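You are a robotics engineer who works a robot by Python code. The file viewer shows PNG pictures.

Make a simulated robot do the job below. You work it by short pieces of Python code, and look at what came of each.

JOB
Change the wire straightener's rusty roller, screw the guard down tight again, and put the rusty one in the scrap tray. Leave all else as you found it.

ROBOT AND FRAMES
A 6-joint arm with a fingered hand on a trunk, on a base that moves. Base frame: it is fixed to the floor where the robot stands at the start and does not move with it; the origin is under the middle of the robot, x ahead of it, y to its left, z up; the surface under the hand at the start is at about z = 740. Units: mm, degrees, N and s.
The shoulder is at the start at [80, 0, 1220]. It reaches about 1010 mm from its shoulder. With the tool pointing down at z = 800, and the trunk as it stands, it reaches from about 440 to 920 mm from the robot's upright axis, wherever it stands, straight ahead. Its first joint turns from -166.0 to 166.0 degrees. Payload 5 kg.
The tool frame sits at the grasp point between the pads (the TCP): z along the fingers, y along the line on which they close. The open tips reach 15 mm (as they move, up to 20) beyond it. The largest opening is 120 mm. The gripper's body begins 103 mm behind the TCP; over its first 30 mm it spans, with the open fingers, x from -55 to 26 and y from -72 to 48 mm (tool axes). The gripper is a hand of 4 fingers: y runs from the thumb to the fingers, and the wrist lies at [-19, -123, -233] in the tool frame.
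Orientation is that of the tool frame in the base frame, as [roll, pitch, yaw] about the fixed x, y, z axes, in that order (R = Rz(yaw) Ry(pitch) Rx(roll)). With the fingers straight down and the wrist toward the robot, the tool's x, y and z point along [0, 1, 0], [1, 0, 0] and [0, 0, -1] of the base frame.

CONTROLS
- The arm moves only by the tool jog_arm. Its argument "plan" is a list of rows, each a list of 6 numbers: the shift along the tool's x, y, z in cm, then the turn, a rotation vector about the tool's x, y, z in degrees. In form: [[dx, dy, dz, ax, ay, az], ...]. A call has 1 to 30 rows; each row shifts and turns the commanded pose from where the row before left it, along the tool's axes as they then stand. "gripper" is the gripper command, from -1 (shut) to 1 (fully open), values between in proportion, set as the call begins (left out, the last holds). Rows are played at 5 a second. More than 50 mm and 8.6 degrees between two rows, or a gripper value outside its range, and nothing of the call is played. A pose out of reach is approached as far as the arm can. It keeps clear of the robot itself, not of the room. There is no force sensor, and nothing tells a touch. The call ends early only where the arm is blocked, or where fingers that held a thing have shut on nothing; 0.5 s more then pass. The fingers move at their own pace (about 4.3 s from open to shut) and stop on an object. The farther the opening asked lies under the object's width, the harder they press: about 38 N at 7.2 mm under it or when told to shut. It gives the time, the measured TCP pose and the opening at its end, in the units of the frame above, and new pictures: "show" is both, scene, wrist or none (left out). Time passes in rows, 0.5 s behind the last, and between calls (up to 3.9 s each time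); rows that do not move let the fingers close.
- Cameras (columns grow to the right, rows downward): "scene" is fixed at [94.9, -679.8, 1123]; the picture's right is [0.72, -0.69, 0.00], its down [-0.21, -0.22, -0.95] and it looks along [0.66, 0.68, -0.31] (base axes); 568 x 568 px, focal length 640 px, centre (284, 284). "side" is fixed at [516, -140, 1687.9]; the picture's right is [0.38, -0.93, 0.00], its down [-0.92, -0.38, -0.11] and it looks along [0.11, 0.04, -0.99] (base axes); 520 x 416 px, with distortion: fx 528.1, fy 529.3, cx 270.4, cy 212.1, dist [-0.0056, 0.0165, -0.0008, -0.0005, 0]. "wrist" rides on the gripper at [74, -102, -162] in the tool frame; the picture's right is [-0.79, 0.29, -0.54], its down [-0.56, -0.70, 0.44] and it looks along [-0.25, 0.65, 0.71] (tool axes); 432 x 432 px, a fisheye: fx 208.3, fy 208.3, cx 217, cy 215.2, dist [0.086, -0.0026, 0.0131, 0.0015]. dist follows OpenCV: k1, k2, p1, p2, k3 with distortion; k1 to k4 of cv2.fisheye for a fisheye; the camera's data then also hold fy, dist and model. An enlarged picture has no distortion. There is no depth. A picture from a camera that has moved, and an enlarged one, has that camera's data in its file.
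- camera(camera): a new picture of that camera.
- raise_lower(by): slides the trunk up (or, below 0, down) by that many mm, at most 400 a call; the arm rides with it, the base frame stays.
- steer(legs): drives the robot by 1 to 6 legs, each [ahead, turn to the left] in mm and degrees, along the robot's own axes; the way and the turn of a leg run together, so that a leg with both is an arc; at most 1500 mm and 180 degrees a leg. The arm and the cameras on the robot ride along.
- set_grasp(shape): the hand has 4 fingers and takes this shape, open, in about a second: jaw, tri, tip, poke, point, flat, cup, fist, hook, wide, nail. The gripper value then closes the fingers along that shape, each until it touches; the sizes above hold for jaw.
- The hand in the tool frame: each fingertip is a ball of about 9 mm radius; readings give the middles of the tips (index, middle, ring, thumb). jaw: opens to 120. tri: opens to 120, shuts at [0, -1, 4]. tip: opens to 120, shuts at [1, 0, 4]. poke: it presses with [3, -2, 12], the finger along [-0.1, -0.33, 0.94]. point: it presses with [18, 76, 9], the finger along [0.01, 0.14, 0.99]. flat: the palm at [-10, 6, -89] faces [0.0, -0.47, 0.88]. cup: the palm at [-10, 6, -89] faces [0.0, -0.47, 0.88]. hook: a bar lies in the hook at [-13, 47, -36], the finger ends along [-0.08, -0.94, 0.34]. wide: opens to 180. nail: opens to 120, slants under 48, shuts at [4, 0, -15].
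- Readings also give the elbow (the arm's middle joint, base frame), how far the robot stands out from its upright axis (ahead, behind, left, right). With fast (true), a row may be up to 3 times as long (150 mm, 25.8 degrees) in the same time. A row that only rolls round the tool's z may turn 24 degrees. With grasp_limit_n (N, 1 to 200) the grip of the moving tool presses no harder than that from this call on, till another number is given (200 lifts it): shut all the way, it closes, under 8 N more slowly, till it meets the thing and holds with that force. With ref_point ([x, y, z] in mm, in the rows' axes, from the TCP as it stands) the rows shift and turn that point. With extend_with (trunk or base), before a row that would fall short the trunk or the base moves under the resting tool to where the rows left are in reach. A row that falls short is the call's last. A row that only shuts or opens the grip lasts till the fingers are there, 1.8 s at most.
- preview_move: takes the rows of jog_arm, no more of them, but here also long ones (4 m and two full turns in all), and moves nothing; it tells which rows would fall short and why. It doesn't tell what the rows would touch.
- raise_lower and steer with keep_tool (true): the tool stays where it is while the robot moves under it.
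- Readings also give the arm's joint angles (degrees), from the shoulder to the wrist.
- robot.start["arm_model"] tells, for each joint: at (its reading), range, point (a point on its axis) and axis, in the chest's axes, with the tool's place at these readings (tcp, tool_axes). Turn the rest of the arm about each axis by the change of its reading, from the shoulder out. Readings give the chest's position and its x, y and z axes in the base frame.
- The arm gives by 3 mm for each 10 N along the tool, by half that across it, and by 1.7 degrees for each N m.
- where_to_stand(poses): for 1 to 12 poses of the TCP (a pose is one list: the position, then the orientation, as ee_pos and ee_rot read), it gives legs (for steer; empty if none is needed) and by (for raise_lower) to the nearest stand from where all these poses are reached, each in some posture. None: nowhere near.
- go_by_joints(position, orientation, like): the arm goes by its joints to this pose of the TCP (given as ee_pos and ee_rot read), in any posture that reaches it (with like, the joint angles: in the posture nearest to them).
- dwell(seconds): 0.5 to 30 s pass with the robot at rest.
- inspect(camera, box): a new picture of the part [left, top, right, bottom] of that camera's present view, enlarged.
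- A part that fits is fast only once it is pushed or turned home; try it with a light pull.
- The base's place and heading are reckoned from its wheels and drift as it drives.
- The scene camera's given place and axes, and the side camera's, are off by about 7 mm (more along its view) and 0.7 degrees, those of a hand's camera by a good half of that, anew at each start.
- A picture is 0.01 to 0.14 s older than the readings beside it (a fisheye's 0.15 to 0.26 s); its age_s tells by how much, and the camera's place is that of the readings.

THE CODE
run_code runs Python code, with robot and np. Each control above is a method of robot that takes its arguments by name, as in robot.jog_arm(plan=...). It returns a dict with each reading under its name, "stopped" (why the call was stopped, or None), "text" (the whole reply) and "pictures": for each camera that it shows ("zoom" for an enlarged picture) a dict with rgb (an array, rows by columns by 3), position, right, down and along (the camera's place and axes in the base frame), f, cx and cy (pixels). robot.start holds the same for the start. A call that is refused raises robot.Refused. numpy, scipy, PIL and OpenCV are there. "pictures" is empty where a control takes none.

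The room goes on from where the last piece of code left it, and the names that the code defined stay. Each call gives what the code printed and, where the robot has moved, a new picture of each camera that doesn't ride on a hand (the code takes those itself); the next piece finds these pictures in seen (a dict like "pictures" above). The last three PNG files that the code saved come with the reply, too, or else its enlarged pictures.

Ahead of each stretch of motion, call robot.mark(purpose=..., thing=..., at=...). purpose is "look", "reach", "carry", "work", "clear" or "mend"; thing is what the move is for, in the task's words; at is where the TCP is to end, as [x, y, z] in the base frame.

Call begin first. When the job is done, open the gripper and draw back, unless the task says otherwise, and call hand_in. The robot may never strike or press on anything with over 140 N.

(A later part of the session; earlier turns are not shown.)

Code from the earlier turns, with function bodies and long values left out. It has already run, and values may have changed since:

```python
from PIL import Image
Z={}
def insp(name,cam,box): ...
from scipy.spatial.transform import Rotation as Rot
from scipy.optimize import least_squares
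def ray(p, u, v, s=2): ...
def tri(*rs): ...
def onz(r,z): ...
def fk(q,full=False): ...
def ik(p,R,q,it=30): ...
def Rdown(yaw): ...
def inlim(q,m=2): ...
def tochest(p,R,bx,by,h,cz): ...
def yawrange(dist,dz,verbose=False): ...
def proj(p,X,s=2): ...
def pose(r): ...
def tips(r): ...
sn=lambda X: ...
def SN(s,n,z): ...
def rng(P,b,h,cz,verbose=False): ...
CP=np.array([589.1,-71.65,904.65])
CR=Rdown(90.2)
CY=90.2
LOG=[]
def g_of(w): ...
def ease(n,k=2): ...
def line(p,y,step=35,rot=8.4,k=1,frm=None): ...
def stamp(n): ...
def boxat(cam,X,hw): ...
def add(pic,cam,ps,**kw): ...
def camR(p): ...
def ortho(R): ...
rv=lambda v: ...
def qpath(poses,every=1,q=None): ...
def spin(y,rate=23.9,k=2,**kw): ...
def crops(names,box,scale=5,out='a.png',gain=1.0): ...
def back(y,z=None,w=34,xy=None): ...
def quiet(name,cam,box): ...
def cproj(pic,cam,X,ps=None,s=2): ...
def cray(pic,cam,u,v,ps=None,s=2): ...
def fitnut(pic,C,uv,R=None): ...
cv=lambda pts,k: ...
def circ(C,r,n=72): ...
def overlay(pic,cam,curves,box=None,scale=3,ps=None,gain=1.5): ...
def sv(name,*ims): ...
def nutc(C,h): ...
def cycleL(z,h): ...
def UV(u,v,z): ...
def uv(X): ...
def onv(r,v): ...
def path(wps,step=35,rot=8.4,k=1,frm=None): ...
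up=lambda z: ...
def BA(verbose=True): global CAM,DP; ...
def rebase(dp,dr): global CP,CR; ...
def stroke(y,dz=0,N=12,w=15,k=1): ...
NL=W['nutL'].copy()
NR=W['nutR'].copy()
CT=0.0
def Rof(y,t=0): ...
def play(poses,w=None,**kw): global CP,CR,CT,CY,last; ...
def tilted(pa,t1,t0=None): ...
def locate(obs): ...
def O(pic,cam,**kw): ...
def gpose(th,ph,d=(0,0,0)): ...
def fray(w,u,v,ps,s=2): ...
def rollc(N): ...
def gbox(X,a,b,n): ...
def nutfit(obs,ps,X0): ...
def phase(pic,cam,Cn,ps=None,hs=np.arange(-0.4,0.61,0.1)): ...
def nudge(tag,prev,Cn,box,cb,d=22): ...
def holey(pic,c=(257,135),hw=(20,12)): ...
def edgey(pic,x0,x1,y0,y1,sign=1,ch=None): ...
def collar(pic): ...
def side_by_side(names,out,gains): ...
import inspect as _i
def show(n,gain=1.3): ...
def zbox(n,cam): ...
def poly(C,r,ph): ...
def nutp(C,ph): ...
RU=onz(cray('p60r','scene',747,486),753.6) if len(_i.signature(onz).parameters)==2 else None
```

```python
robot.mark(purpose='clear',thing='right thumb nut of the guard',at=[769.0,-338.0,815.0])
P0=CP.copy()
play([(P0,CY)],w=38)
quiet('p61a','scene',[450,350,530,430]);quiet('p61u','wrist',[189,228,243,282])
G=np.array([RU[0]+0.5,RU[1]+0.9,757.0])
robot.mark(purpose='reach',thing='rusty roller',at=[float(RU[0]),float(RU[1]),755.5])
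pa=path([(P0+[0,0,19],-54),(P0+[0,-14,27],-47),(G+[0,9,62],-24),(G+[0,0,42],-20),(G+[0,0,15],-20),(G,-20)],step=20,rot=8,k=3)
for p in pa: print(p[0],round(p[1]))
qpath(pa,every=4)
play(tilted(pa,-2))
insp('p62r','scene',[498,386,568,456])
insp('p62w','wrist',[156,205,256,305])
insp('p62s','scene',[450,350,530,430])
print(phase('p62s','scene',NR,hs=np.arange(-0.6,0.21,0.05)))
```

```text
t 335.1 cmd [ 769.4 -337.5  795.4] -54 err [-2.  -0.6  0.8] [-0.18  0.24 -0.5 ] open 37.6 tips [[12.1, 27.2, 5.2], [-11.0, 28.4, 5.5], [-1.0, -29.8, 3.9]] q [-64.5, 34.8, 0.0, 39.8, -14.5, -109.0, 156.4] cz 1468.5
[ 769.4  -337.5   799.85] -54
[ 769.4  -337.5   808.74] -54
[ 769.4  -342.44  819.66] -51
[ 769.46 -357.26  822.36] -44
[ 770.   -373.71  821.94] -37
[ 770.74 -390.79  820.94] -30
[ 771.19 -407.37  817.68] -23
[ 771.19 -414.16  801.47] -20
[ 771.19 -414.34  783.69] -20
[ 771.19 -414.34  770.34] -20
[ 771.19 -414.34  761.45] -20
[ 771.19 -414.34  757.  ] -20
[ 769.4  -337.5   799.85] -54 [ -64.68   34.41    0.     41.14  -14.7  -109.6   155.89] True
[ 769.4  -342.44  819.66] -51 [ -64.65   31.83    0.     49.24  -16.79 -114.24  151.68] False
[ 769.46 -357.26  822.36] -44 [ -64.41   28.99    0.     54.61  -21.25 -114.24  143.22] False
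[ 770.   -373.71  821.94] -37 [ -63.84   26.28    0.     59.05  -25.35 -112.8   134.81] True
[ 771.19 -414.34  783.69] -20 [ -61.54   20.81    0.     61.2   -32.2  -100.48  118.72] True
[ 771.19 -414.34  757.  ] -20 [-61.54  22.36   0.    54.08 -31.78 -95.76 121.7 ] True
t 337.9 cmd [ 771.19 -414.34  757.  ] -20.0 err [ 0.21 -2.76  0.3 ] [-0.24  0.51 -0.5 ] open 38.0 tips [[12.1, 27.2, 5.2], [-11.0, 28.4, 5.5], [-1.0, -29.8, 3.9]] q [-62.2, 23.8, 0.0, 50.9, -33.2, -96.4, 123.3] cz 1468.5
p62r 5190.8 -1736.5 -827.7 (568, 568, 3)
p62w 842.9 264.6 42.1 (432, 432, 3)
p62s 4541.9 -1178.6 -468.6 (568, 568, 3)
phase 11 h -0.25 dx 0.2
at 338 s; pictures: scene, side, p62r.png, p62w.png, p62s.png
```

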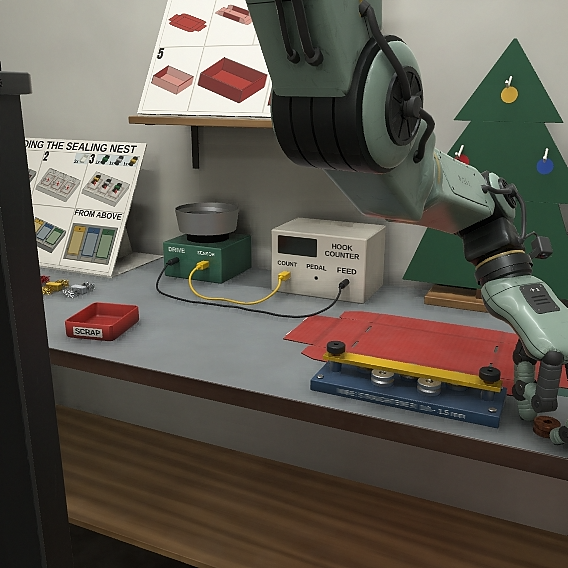

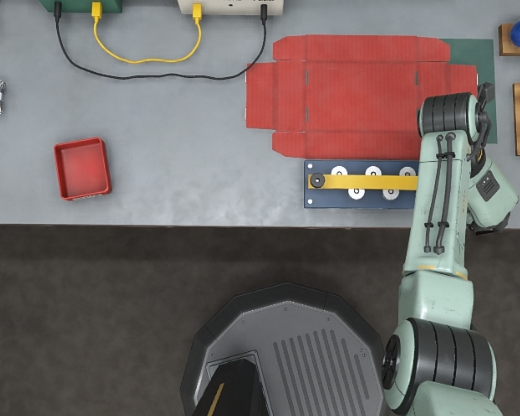

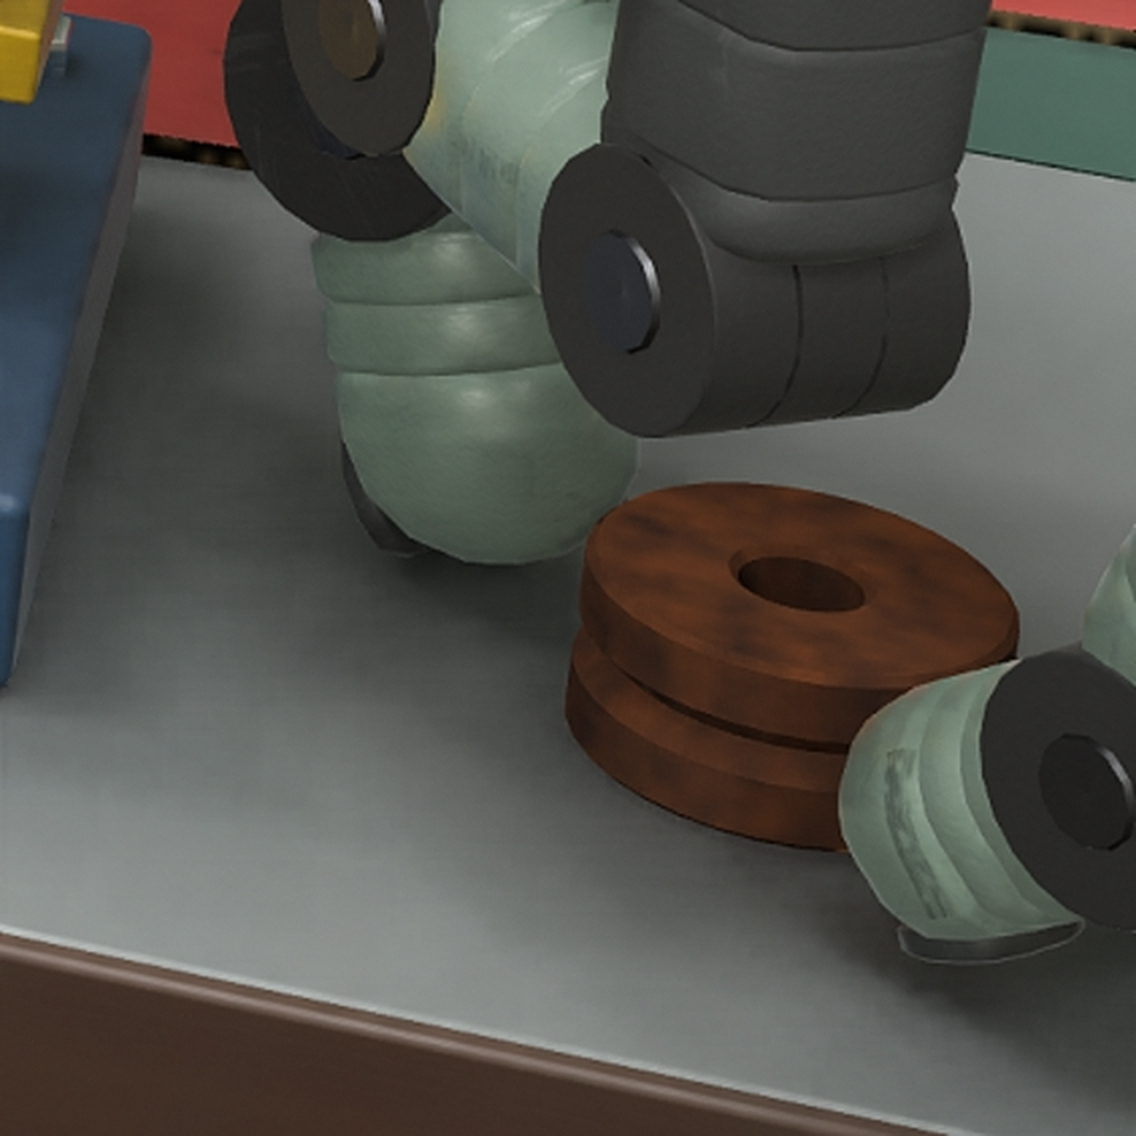

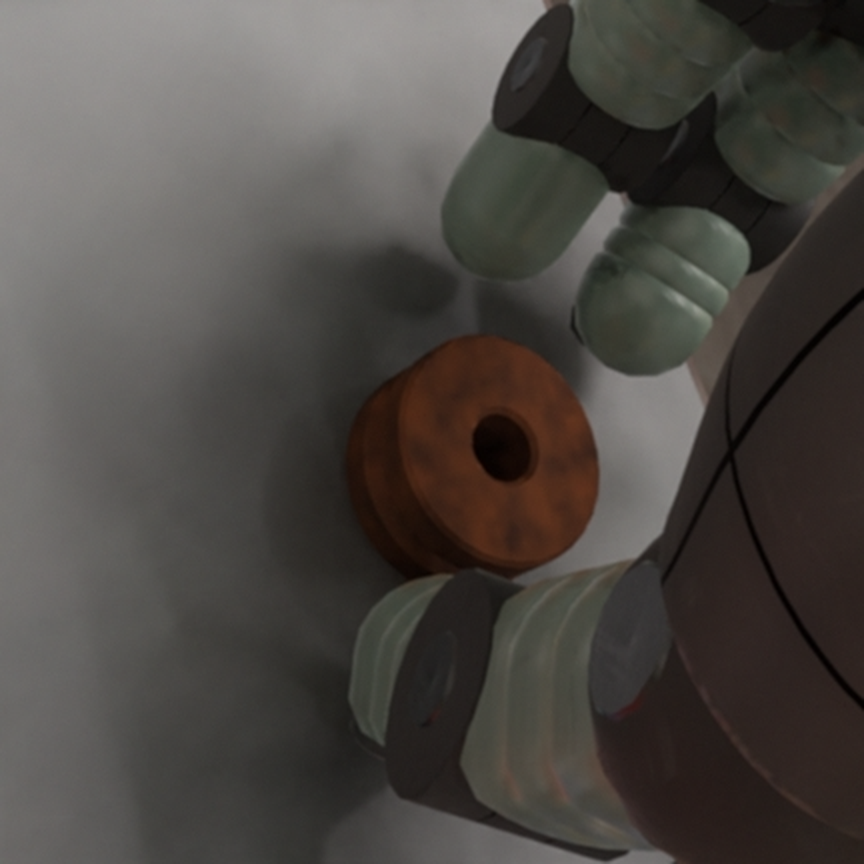

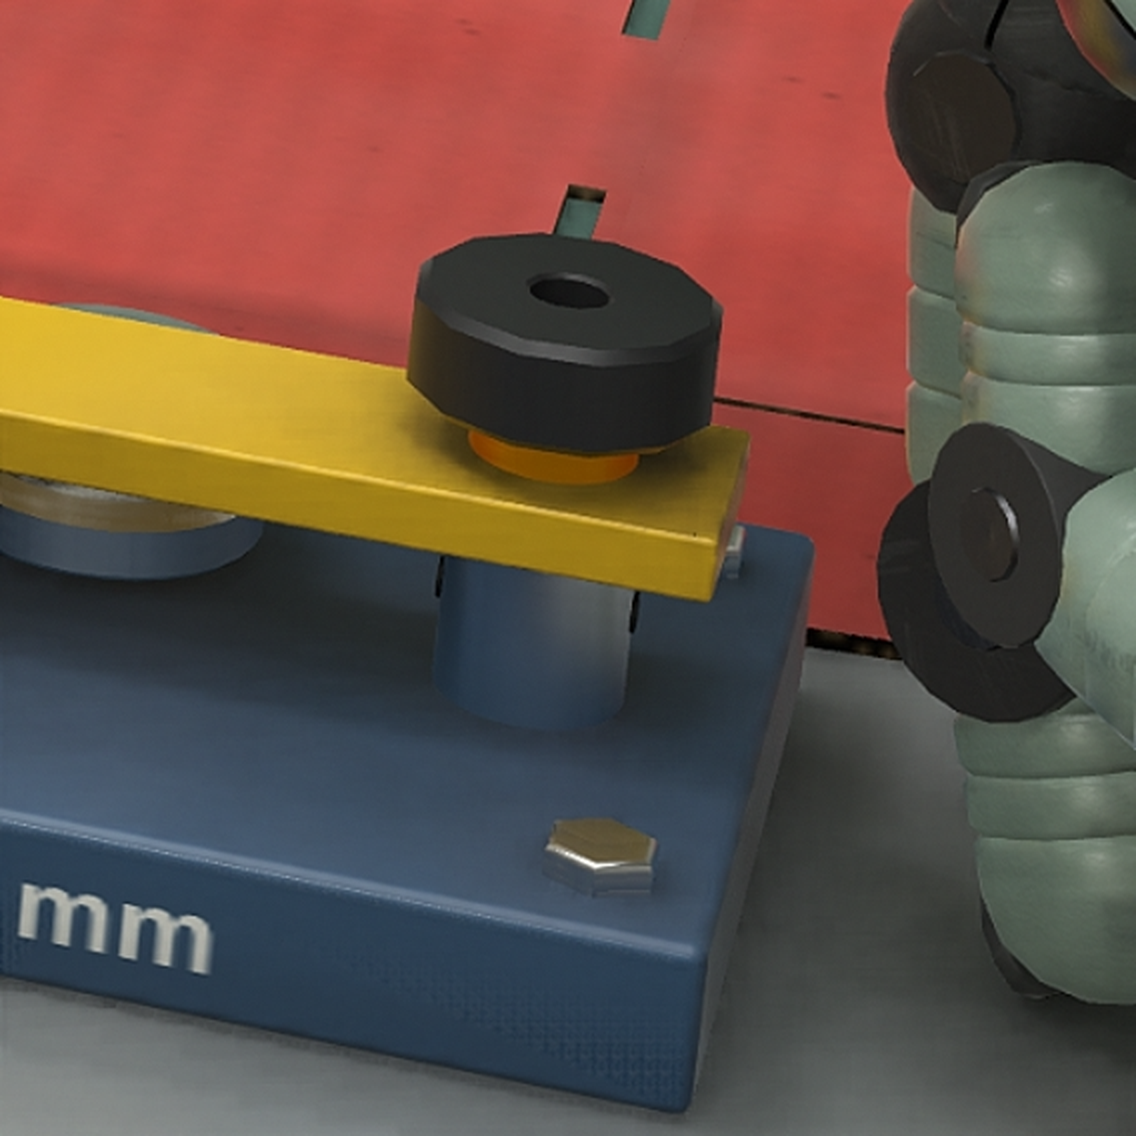

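```python
ps=pose(last)
X,e=tri(cray('p62w','wrist',505,447,ps),cray('p60r','scene',747,486));print(X,e,onz(cray('p62w','wrist',505,447,ps),753.6),ps[0])
lab=[((189,627),(408,716)),((553,661),(703,664)),((562,767),(724,678)),((199,731),(432,730))]
for a,b in lab: print(tri(cray('p60T','scene',*a),cray('p60t','side',*b)))
def rr(p,z,ins=0):
    c=np.r_[p[:2],z];a=np.radians(p[2]);ex=np.array([np.cos(a),np.sin(a),0]);ey=np.array([-np.sin(a),np.cos(a),0]);r=9-ins;out=[]
    for k,(sx,sy) in enumerate(((1,1),(-1,1),(-1,-1),(1,-1))):
        for t in np.radians(k*90+np.linspace(0,90,10)): out.append(c+ex*(sx*(p[3]-9)+r*np.cos(t))+ey*(sy*(p[4]-9)+r*np.sin(t)))
    return np.array(out+[out[0]])
pts={('p60t','side'):[(300,137),(600,84),(226,280),(272,600),(400,714),(700,653),(722,200),(776,550)],('p60T','scene'):[(600,324),(900,348),(200,480),(380,368),(200,583),(550,613),(800,531),(950,421)]}
def dseg(q,P):
    d=np.diff(P,axis=0);t=np.clip(((q-P[:-1])*d).sum(1)/((d*d).sum(1)+1e-9),0,1);return np.linalg.norm(P[:-1]+d*t[:,None]-q,axis=1).min()
s=least_squares(lambda p:[dseg(np.array(q,float),cproj(k[0],k[1],rr(p,p[5]))) for k,v in pts.items() for q in v],[555,243,30,52,42,767]);TR=s.x;print(TR,s.fun)
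Image.fromarray(overlay('p60T','scene',[rr(TR,TR[5]),rr(TR,739.4),rr(TR,742.4,3)],scale=2,gain=1.2)).save('o1.png')
Image.fromarray(overlay('p60t','side',[rr(TR,TR[5]),rr(TR,739.4),rr(TR,742.4,3)],scale=2,gain=1.2)).save('o2.png')
```

```text
[ 772.79 -415.16  752.71] [np.float64(0.7111980181387629), np.float64(0.7111980181388249)] [ 773.63 -415.42  753.6 ] [ 771.4 -417.1  757.3]
(array([500.26, 231.32, 760.01]), [np.float64(0.5263194511962253), np.float64(0.5263194511961231)])
(array([527.68, 189.08, 760.28]), [np.float64(0.5097002770076545), np.float64(0.5097002770076771)])
(array([527.48, 189.52, 746.1 ]), [np.float64(0.13401752839012376), np.float64(0.13401752839016048)])
(array([499.94, 231.82, 746.  ]), [np.float64(0.057144723348259485), np.float64(0.05714472334822755)])
[555.94 237.89  33.76  50.64  42.12 767.07] [0.61 2.06 1.53 0.1  0.07 4.3  3.07 1.09 1.15 2.02 1.25 0.79 5.05 3.12 2.58 2.68]
at 338 s; pictures: o1.png, o2.png
```

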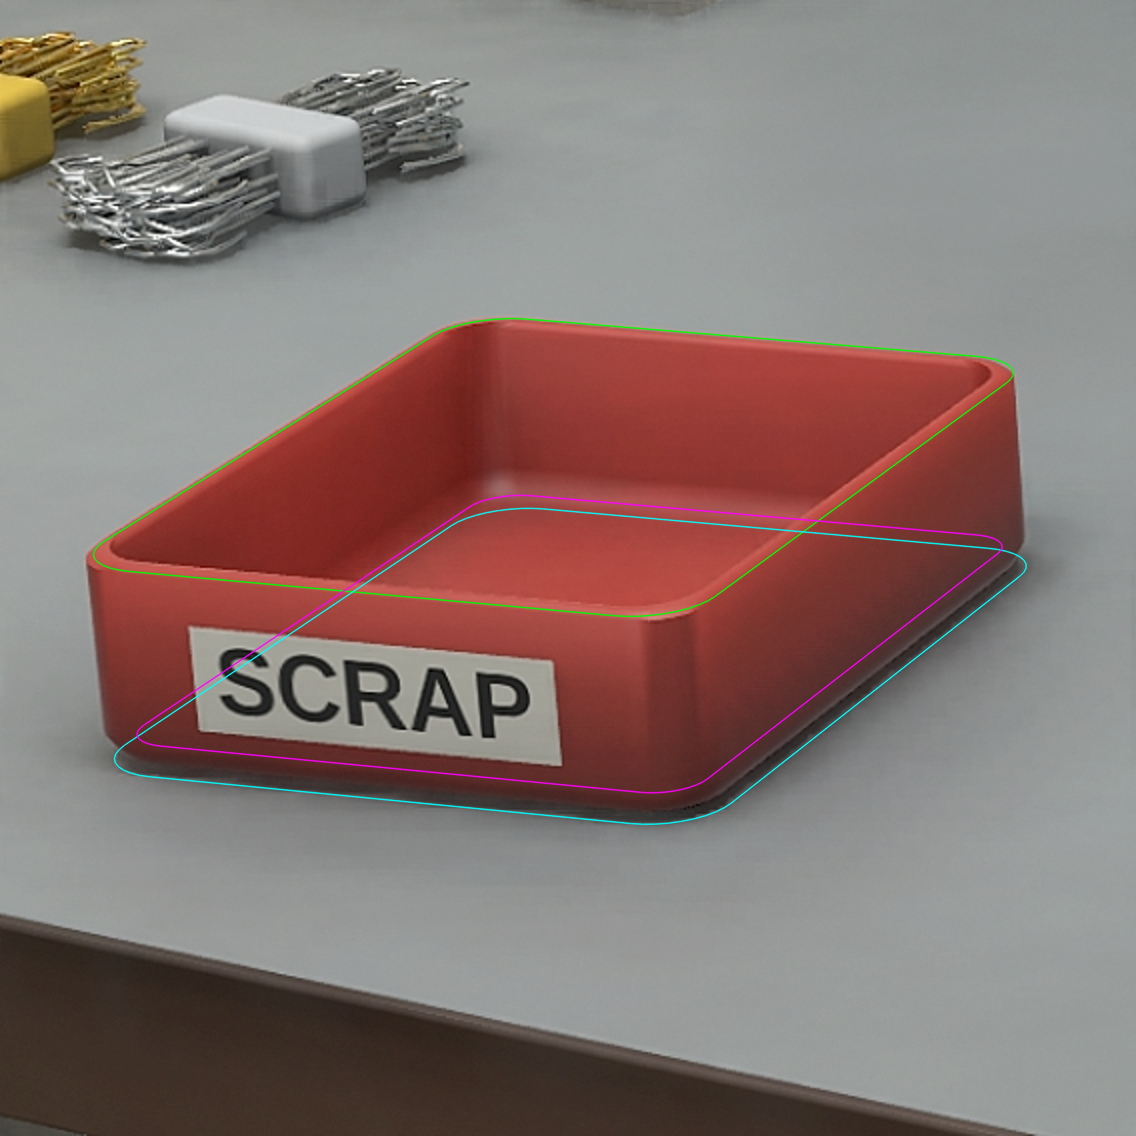

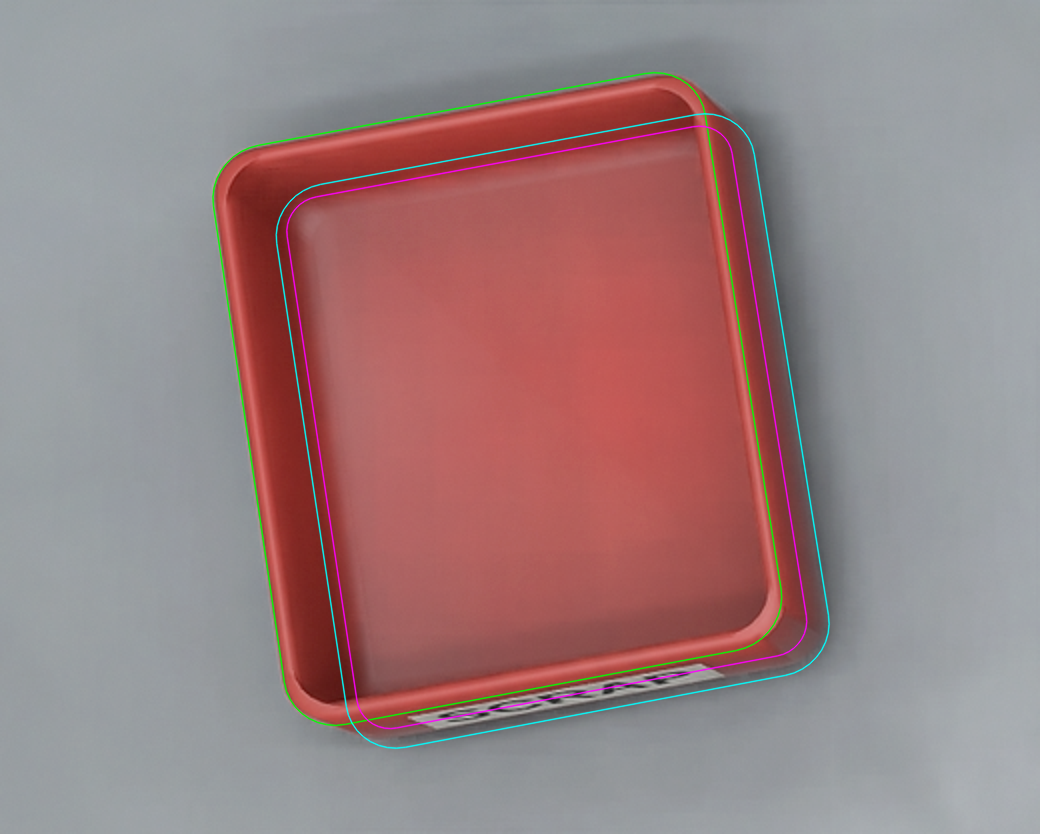

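```python
P=CP+[0.9,1.8,-2.2]
play([(P,CY),(P,CY)],w=17,grasp_limit_n=14)
insp('p63r','scene',[498,386,568,456])
insp('p63w','wrist',[156,205,256,305])
def ontool(pic,cam,u,v,ps,x):
    o,d=cray(pic,cam,u,v,ps);o=ps[1].T@(o-ps[0]);d=ps[1].T@d;return o+d*(x-o[0])/d[0]
l=[l for l in LOG if abs(l[4]['time_s']-172.0)<0.05][0];ps0=pose(l[4]);print(l[4]['fingertips'])
for nm,u,v,x in (('midtip',775,550,-11),('dip',898,505,-20),('dip out',972,510,-20),('pip',1020,292,-20),('pip out',1100,295,-20),('thumb tip',428,410,0),('thumb out',348,410,0),('thumb out2',322,330,0),('tk',338,248,-10),('tk out',265,245,-10)):
    print(nm,ontool('p22s','scene',u,v,ps0,x))
ex=np.array([np.cos(np.radians(TR[2])),np.sin(np.radians(TR[2])),0]);YT=90+TR[2]
T0=np.r_[TR[:2],0]-5*ex
for z in (830,800,785,758): qpath([(T0+[0,0,z],YT)],q=np.array([10,20,0,60,0,-60,0.]))
```

```text
t 338.8 cmd [ 772.09 -412.54  754.8 ] -20.0 err [-0.69 -0.36  1.7 ] [ 0.09 -0.03 -0.5 ] open 20.7 tips [[12.6, 18.5, 5.1], [-10.9, 18.9, 4.6], [0.0, -22.7, 3.9]] q [-62.4, 23.9, 0.0, 50.9, -32.9, -96.1, 123.5] cz 1468.5
p63r 5190.8 -1736.5 -827.7 (568, 568, 3)
p63w 842.9 264.6 42.1 (432, 432, 3)
[[10.7, 27.0, 4.4], [-11.0, 26.3, 5.5], [-33.0, -7.7, -66.2], [-0.3, -28.3, 3.1]]
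midtip [-11.    25.68   8.13]
dip [-20.    44.64  -5.9 ]
dip out [-20.    54.01  -7.41]
pip [-20.    58.43 -37.25]
pip out [-20.    68.21 -38.91]
thumb tip [  0.   -27.55   4.57]
thumb out [  0.   -39.2    7.16]
thumb out2 [  0.   -43.32  -3.61]
tk [-10.   -36.62 -20.2 ]
tk out [-10.   -47.24 -18.46]
[551.78 235.11 830.  ] 124 [-124.18   26.57    0.     59.96  -25.89  -58.69   46.43] True
[551.78 235.11 800.  ] 124 [-124.18   27.92    0.     52.56  -27.74  -53.28   49.73] True
[551.78 235.11 785.  ] 124 [-124.18   28.94    0.     48.18  -28.99  -50.33   51.75] True
[551.78 235.11 758.  ] 124 [-124.18   31.79    0.     38.25  -32.33  -44.24   56.67] True
at 339 s; pictures: scene, side, p63r.png, p63w.png
```

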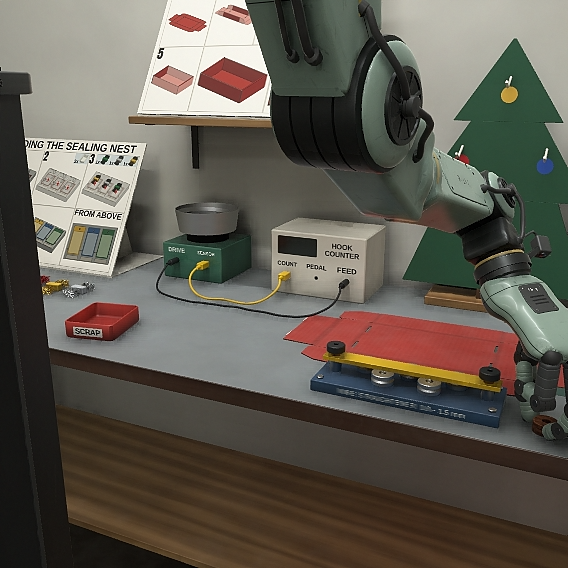

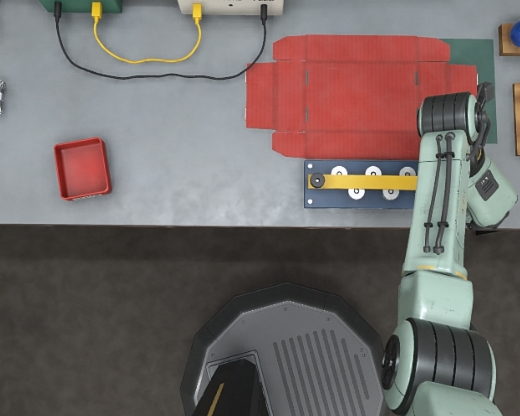

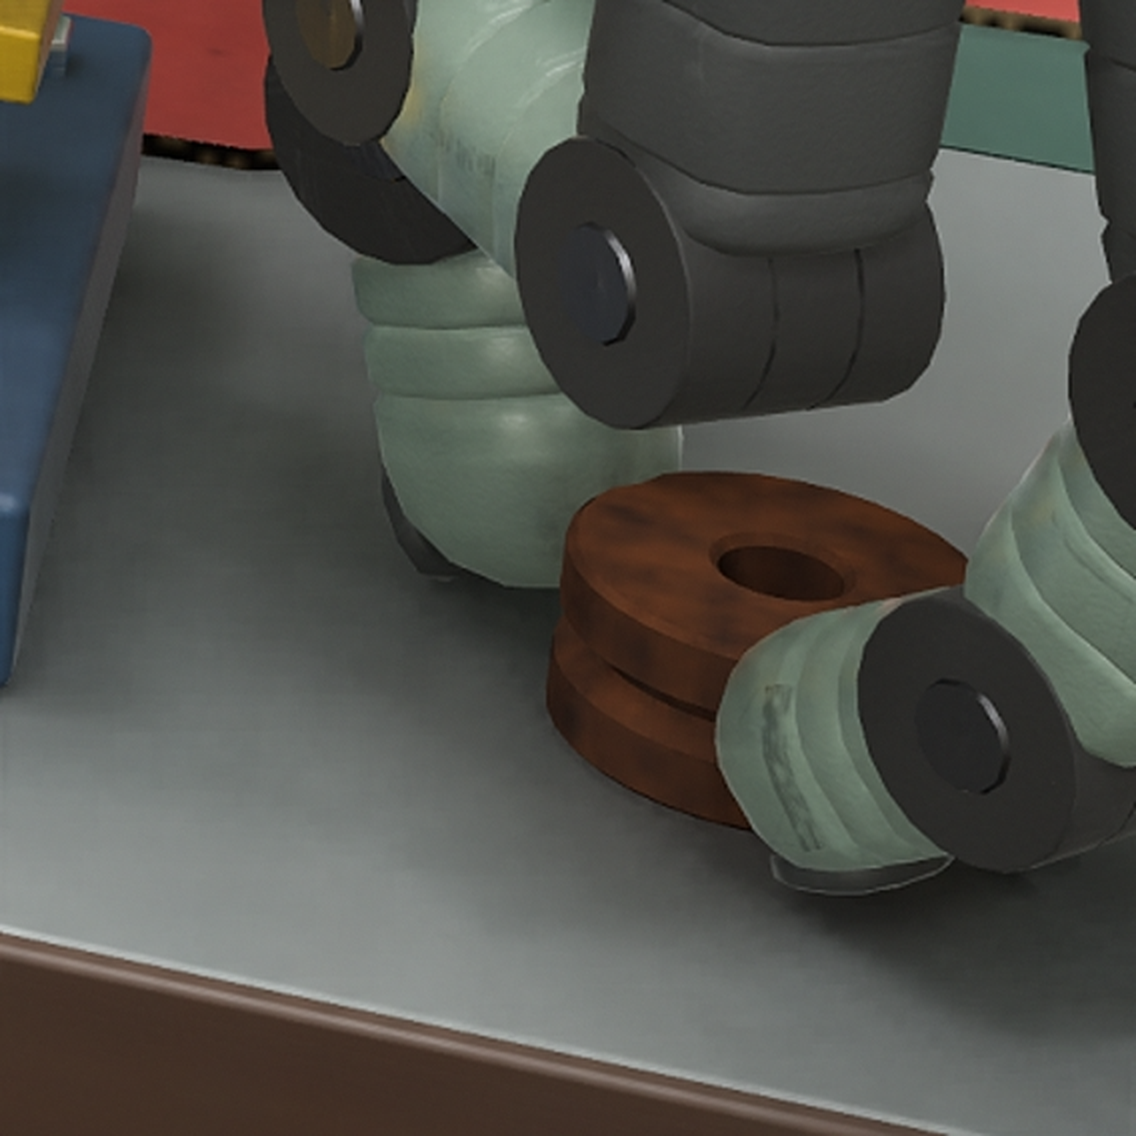

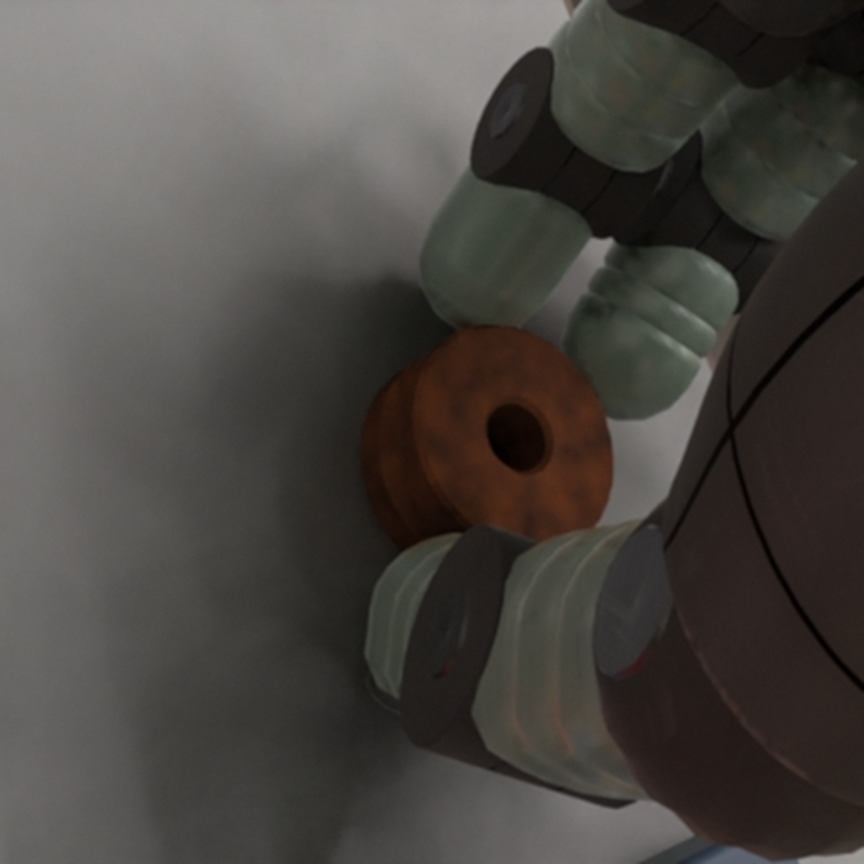

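```python
T0=np.r_[TR[:2],0]-5.5*ex
dv=np.r_[(T0-CP)[:2],0];dv/=np.linalg.norm(dv)
pa=[(CP+[0,0,5],CY),(CP+[0,0,17],CY)]
pa+=path([(CP+[0,0,48],-19),(CP+14*dv+[0,0,74],-13),(CP+70*dv+[0,0,84],-1),(T0-90*dv+[0,0,832],106),(T0-16*dv+[0,0,818],121),(T0+[0,0,790],YT)],step=40,rot=8.4,k=2,frm=pa[-1])
print(len(pa));qpath(pa,every=1)
def rows_of(poses):
    rows=[];P,R=CP.copy(),CR.copy();t=CT
    for ps in poses:
        p,y=ps[:2];t=ps[2] if len(ps)>2 else t;R2=Rof(y,t)
        rows.append([float(v) for v in np.r_[R.T@(p-P)/10,np.degrees(Rot.from_matrix(R.T@R2).as_rotvec())]]);P,R=np.array(p),R2
    return rows
print(robot.preview_move(plan=rows_of(pa))['text'])
```

```text
23
[ 772.09 -412.54  759.8 ] -20 [-61.72  22.39   0.    54.52 -31.74 -96.26 121.6 ] True
[ 772.09 -412.54  771.8 ] -20 [-61.72  21.64   0.    57.84 -31.92 -98.43 120.24] True
[ 772.09 -412.54  785.07] -20 [ -61.74   20.88    0.     61.32  -32.22 -100.65  118.62] True
[ 771.54 -410.92  811.41] -18 [ -62.08   19.25    0.     68.32  -33.28 -104.34  114.33] True
[ 763.59 -387.62  833.24] -10 [ -65.47   15.65    0.     77.28  -35.16 -106.07  107.09] True
[ 750.91 -350.43  838.73] -2 [ -70.62   12.81    0.     82.19  -35.95 -106.19  103.57] True
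[ 738.07 -312.76  838.78] 6 [ -75.94   10.42    0.     85.42  -36.48 -105.1   100.54] True
[ 725.22 -275.07  838.7 ] 15 [ -81.27    8.6     0.     87.8   -36.86 -103.78   97.77] True
[ 712.37 -237.38  838.57] 23 [ -86.53    7.31    0.     89.41  -37.11 -102.27   95.14] True
[ 699.52 -199.7   838.36] 31 [ -91.62    6.54    0.     90.35  -37.26 -100.54   92.54] True
[ 686.67 -162.01  838.09] 39 [-96.45   6.25   0.    90.66 -37.31 -98.57  89.87] True
[ 673.82 -124.33  837.73] 47 [-100.96    6.4     0.     90.42  -37.24  -96.33   87.06] True
[660.97 -86.65 837.28] 55 [-105.09    6.95    0.     89.66  -37.04  -93.79   84.05] True
[648.13 -48.97 836.74] 64 [-108.81    7.87    0.     88.4   -36.69  -90.93   80.8 ] True
[635.28 -11.28 836.09] 72 [-112.09    9.14    0.     86.67  -36.15  -87.73   77.26] True
[622.43  26.39 835.34] 80 [-114.95   10.73    0.     84.45  -35.38  -84.2    73.43] True
[609.59  64.07 834.47] 88 [-117.39   12.64    0.     81.71  -34.36  -80.33   69.28] True
[596.74 101.74 833.47] 96 [-119.44   14.9     0.     78.4   -33.04  -76.13   64.78] True
[583.9  139.42 832.33] 104 [-121.13   17.52    0.     74.42  -31.39  -71.58   59.92] True
[571.08 176.99 829.61] 112 [-122.49   20.59    0.     69.38  -29.42  -66.43   54.72] True
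[558.58 213.67 820.85] 120 [-123.57   24.34    0.     62.02  -27.49  -60.04   49.98] True
[552.87 230.41 802.41] 123 [-124.07   27.11    0.     54.34  -27.72  -54.43   49.86] True
[551.36 234.84 790.  ] 124 [-124.21   28.49    0.     49.83  -28.54  -51.4    51.05] True
would fall short: row 19, 20, 21, 22, 23 (row 19: the arm would meet the robot's body; short by 6.0 mm and 1.0 degrees; the last pose is in reach with the trunk moved by 50.0 mm; with extend_with the robot looks for a place from which the rows are in reach)
fingertips at the last pose, as now bent (base frame): [[563.0, 255.0, 785.0], [576.0, 236.0, 785.0], [563.0, 202.0, 855.0], [535.0, 222.0, 785.0]]
at 339 s; pictures: scene, side
```

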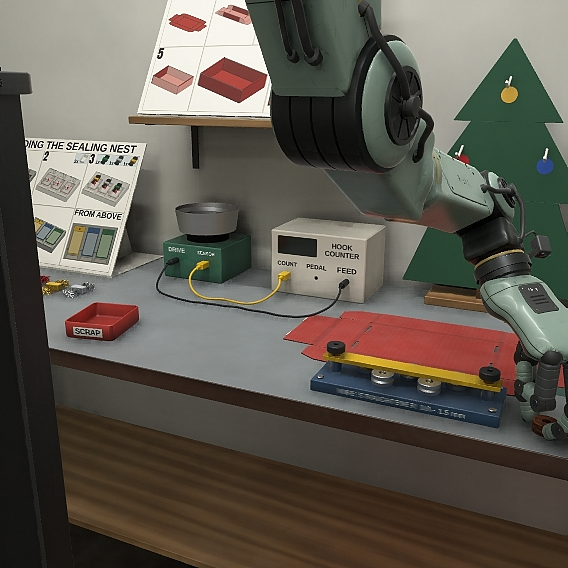

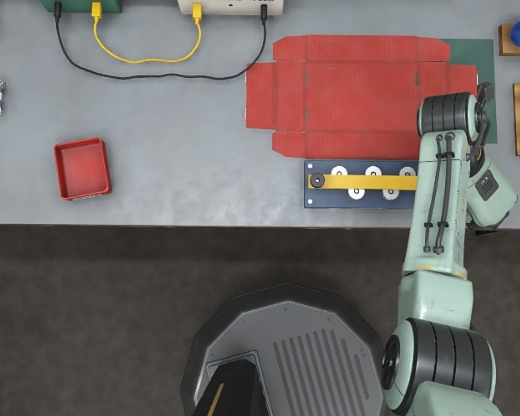

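```python
def mk(yT,T,zend=760,zc=812,tilt=None):
    dv=np.r_[(T-CP)[:2],0];L=np.linalg.norm(dv);dv/=L
    pa=[(CP+[0,0,75],-15)]+[(np.r_[(CP+dv*L*f)[:2],z],-15+(yT+15)*f) for f,z in ((.2,832),(.4,830),(.6,822),(.7,zc+6),(.8,zc+3),(.9,zc))]+[(T+[0,0,z],yT) for z in (800,788,775,zend)]
    return pa if tilt is None else [(p,y,CT+(tilt-CT)*min(1,i/7)) for i,(p,y) in enumerate(pa)]
for yT in (124,135,145,160,175,190):
    print(yT,robot.preview_move(plan=rows_of(mk(yT,T0)))['text'].split('\n')[0])
for t in (-15,10,20):
    print('tilt',t,robot.preview_move(plan=rows_of(mk(124,T0,tilt=t)))['text'].split('\n')[0])
def eul(R): return [float(v) for v in Rot.from_matrix(R).as_euler('xyz',degrees=True)]
print(robot.where_to_stand(poses=[[float(v) for v in T0+[0,0,z]]+eul(Rof(YT,-2)) for z in (760,800,830)])['text'])
print(last['text'])
```

```text
124 would fall short: row 7, 8, 9, 10, 11 (row 7: the arm would meet the robot's body; short by 40.0 mm and 8.0 degrees; another posture of the arm reaches the last pose; with extend_with the robot looks for a place from which the rows are in reach)
135 would fall short: row 8, 9, 10, 11 (row 8: the arm would meet the robot's body; short by 20.0 mm and 4.0 degrees; no clear posture reaches the last pose from here; it does with the base -100.0 mm ahead and 0.0 to the left; with extend_with the robot looks for a place from which the rows are in reach)
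145 every row is in reach
160 every row is in reach
175 every row is in reach
190 every row is in reach
tilt -15 would fall short: row 6, 7, 8, 9, 10, 11 (row 6: the arm would meet the robot's body; short by 27.0 mm and 6.0 degrees; no clear posture reaches the last pose from here; it does with the base -100.0 mm ahead and 0.0 to the left; with extend_with the robot looks for a place from which the rows are in reach)
tilt 10 every row is in reach
tilt 20 would fall short: row 9, 10, 11 (row 9: the arm is stretched; short by 4.0 mm and 0.0 degrees; the last pose is in reach with the trunk moved by -150.0 mm; with extend_with the robot looks for a place from which the rows are in reach)
legs: [[0.0, -45.0], [-106.1, 0.0], [0.0, 45.0]]
by: -100.0
time_s: 338.8
ee_pos: [771.4, -412.9, 756.5]
ee_rot: [178.1, 0.0, -20.5]
opening: 20.7
shape: tri
fingertips: [[12.6, 18.5, 5.1], [-10.9, 18.9, 4.6], [-32.4, -7.5, -66.3], [0.0, -22.7, 3.9]]
joint angles: [-62.4, 23.9, 0.0, 50.9, -32.9, -96.1, 123.5]
elbow: [488.3, -340.8, 1111.4]
joints allow a turn about the tool's z of: [30.0, -230.0]
trunk travel left (down, up): [-748.0, 92.0]
robot x, y, heading: [237.6, -311.8, -52.2]
stands out: [454.0, 296.0, 521.0, 338.0]
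chest position: [240.5, -313.2, 1468.5]
chest axes: [[0.6149, -0.7886, 0.0003], [0.7886, 0.6149, 0.0001], [-0.0002, 0.0002, 1.0]]
at 339 s; pictures: scene, side
```

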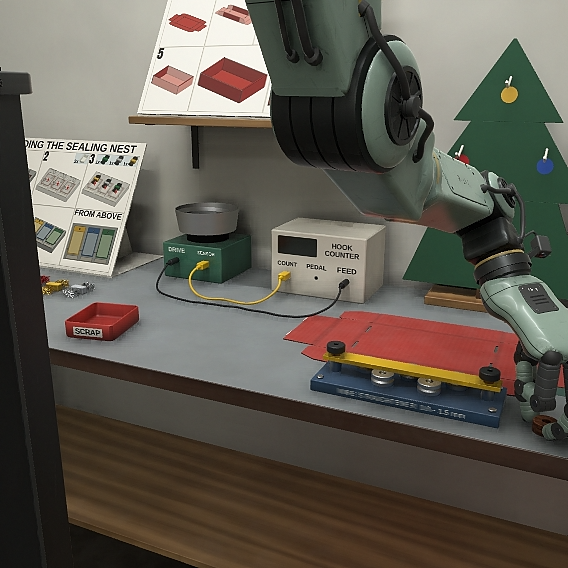

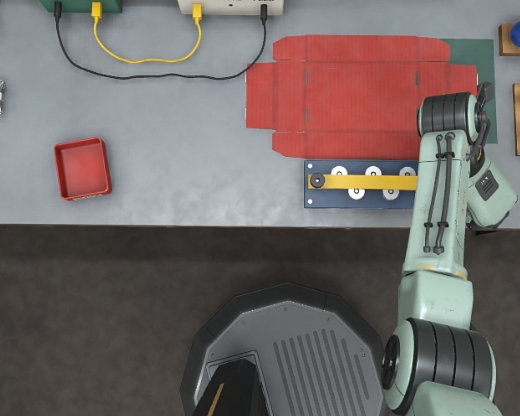

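```python
from scipy.optimize import minimize
rng=np.random.default_rng(0);S=rng.normal(size=(500,3));S/=np.linalg.norm(S,axis=1)[:,None]
def handpts(w):
    d=(w-30)/2;out=[]
    def caps(a,b,r): 
        for t in np.linspace(0,1,8): out.append(np.array(a)*(1-t)+np.array(b)*t+r*S)
    def cyl(c,r,hw):
        a=np.linspace(0,2*np.pi,60)
        for x in (-hw,0,hw): out.append(np.array(c)+np.c_[np.full(60,x),r*np.cos(a),r*np.sin(a)])
    for x in (-11,11.5):
        caps([x,23.5+d,4.5],[x,41+d,-5],9.5);cyl([x,41+d,-5],9.5,10);caps([x,41+d,-5],[x,55.5+d,-36],10)
    caps([0,-25-d,3.5],[0,-34-d,-20],10.5);cyl([0,-34-d,-20],11,10.5)
    return np.vstack(out)
ey=np.array([-ex[1],ex[0],0])
def clear(H,yaw,tilt,a,b,z):
    X=H@Rof(yaw,tilt).T;q=np.abs(np.c_[X@ex+a,X@ey+b])-[47.6-6,39.1-6];sd=-(np.linalg.norm(np.maximum(q,0),axis=1)+np.minimum(q.max(1),0)-6)
    h=X[:,2]+z-767;return np.where(h>0,np.hypot(np.maximum(sd,0),h)+np.minimum(sd,0)*(h<1),sd).min()
H=handpts(30);H=H[H[:,2]>-32];H2=handpts(22);H2=H2[H2[:,2]>-32]
for yaw,tilt in ((124,-2),(124,10),(145,-2),(150,-2),(155,-2),(160,-2),(165,-2),(155,-8),(160,-8),(160,-14),(155,-14),(160,6)):
    z=760+15*abs(np.sin(np.radians(tilt+2)))
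    s=minimize(lambda p:-clear(H,yaw,tilt,*p,z),[-5,-3],method='Nelder-Mead');print(yaw,tilt,s.x,round(-s.fun,1),round(clear(H2,yaw,tilt,*s.x,z),1))
```

```text
124 -2 [-5.48 -2.86] 1.1 4.7
124 10 [-10.71  -1.36] 0.5 4.2
145 -2 [-7.89 -2.13] 1.0 3.3
150 -2 [-8.25 -4.03] 1.5 3.3
155 -2 [-8.13 -7.88] 1.8 3.8
160 -2 [-6.39 -8.97] 1.0 2.1
165 -2 [-3.21 -9.36] -0.9 1.2
155 -8 [-5.06 -4.98] 0.9 2.7
160 -8 [-3.06 -6.2 ] -0.3 1.8
160 -14 [-0.8  -1.84] 1.5 1.5
155 -14 [-0.09 -3.71] 2.3 3.2
160 6 [ -8.46 -10.49] 2.2 4.5
at 339 s; pictures: none, as the robot has not moved
```

```python
YT=154
s=minimize(lambda p:-clear(H,YT,-2,*p,760),[-8,-7],method='Nelder-Mead');AB=s.x;print(AB,-s.fun)
T0=np.r_[TR[:2],0]+AB[0]*ex+AB[1]*ey
dv=np.r_[(T0-CP)[:2],0];dv/=np.linalg.norm(dv)
pa=[(CP+[0,0,5],CY),(CP+[0,0,17],CY+1)]
pa+=path([(CP+[0,0,48],-16),(CP+14*dv+[0,0,72],-9),(CP+70*dv+[0,0,81],5),(CP+300*dv+[0,0,76],62),(T0-90*dv+[0,0,818],132),(T0-14*dv+[0,0,808],151),(T0+[0,0,789],YT)],step=40,rot=8.4,k=2,frm=pa[-1])
txt=robot.preview_move(plan=rows_of(pa+[(T0+[0,0,759],YT)]))['text'];print(len(pa),txt)
if txt.startswith('every row'):
    robot.mark(purpose='carry',thing='rusty roller',at=[float(T0[0]),float(T0[1]),760.5])
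    play(pa)
    insp('p64T','scene',[58,267,148,357])
    insp('p64t','side',[33,120,183,240])
    insp('p64w','wrist',[146,190,276,320])
```

```text
[-8.2  -7.15] 1.772567878575451
26 every row is in reach
fingertips at the last pose, as now bent (base frame): [[553.0, 250.0, 754.0], [574.0, 240.0, 754.0], [580.0, 204.0, 824.0], [545.0, 207.0, 754.0]]
t 344.5 cmd [553.09 227.39 789.  ] 154.0 err [2.81 0.21 0.8 ] [-0.27  0.36 -0.6 ] open 19.5 tips [[12.1, 17.6, 5.2], [-11.9, 17.5, 5.1], [-2.0, -20.7, 3.0]] q [-116.9, 24.0, 0.0, 56.6, -1.2, -42.0, 2.1] cz 1468.5
p64T 4037.3 1426.3 107.3 (568, 568, 3)
p64t 1831.1 823.0 319.4 (417, 520, 3)
p64w 631.3 236.7 80.2 (432, 432, 3)
at 344 s; pictures: scene, side, p64T.png, p64t.png, p64w.png
```

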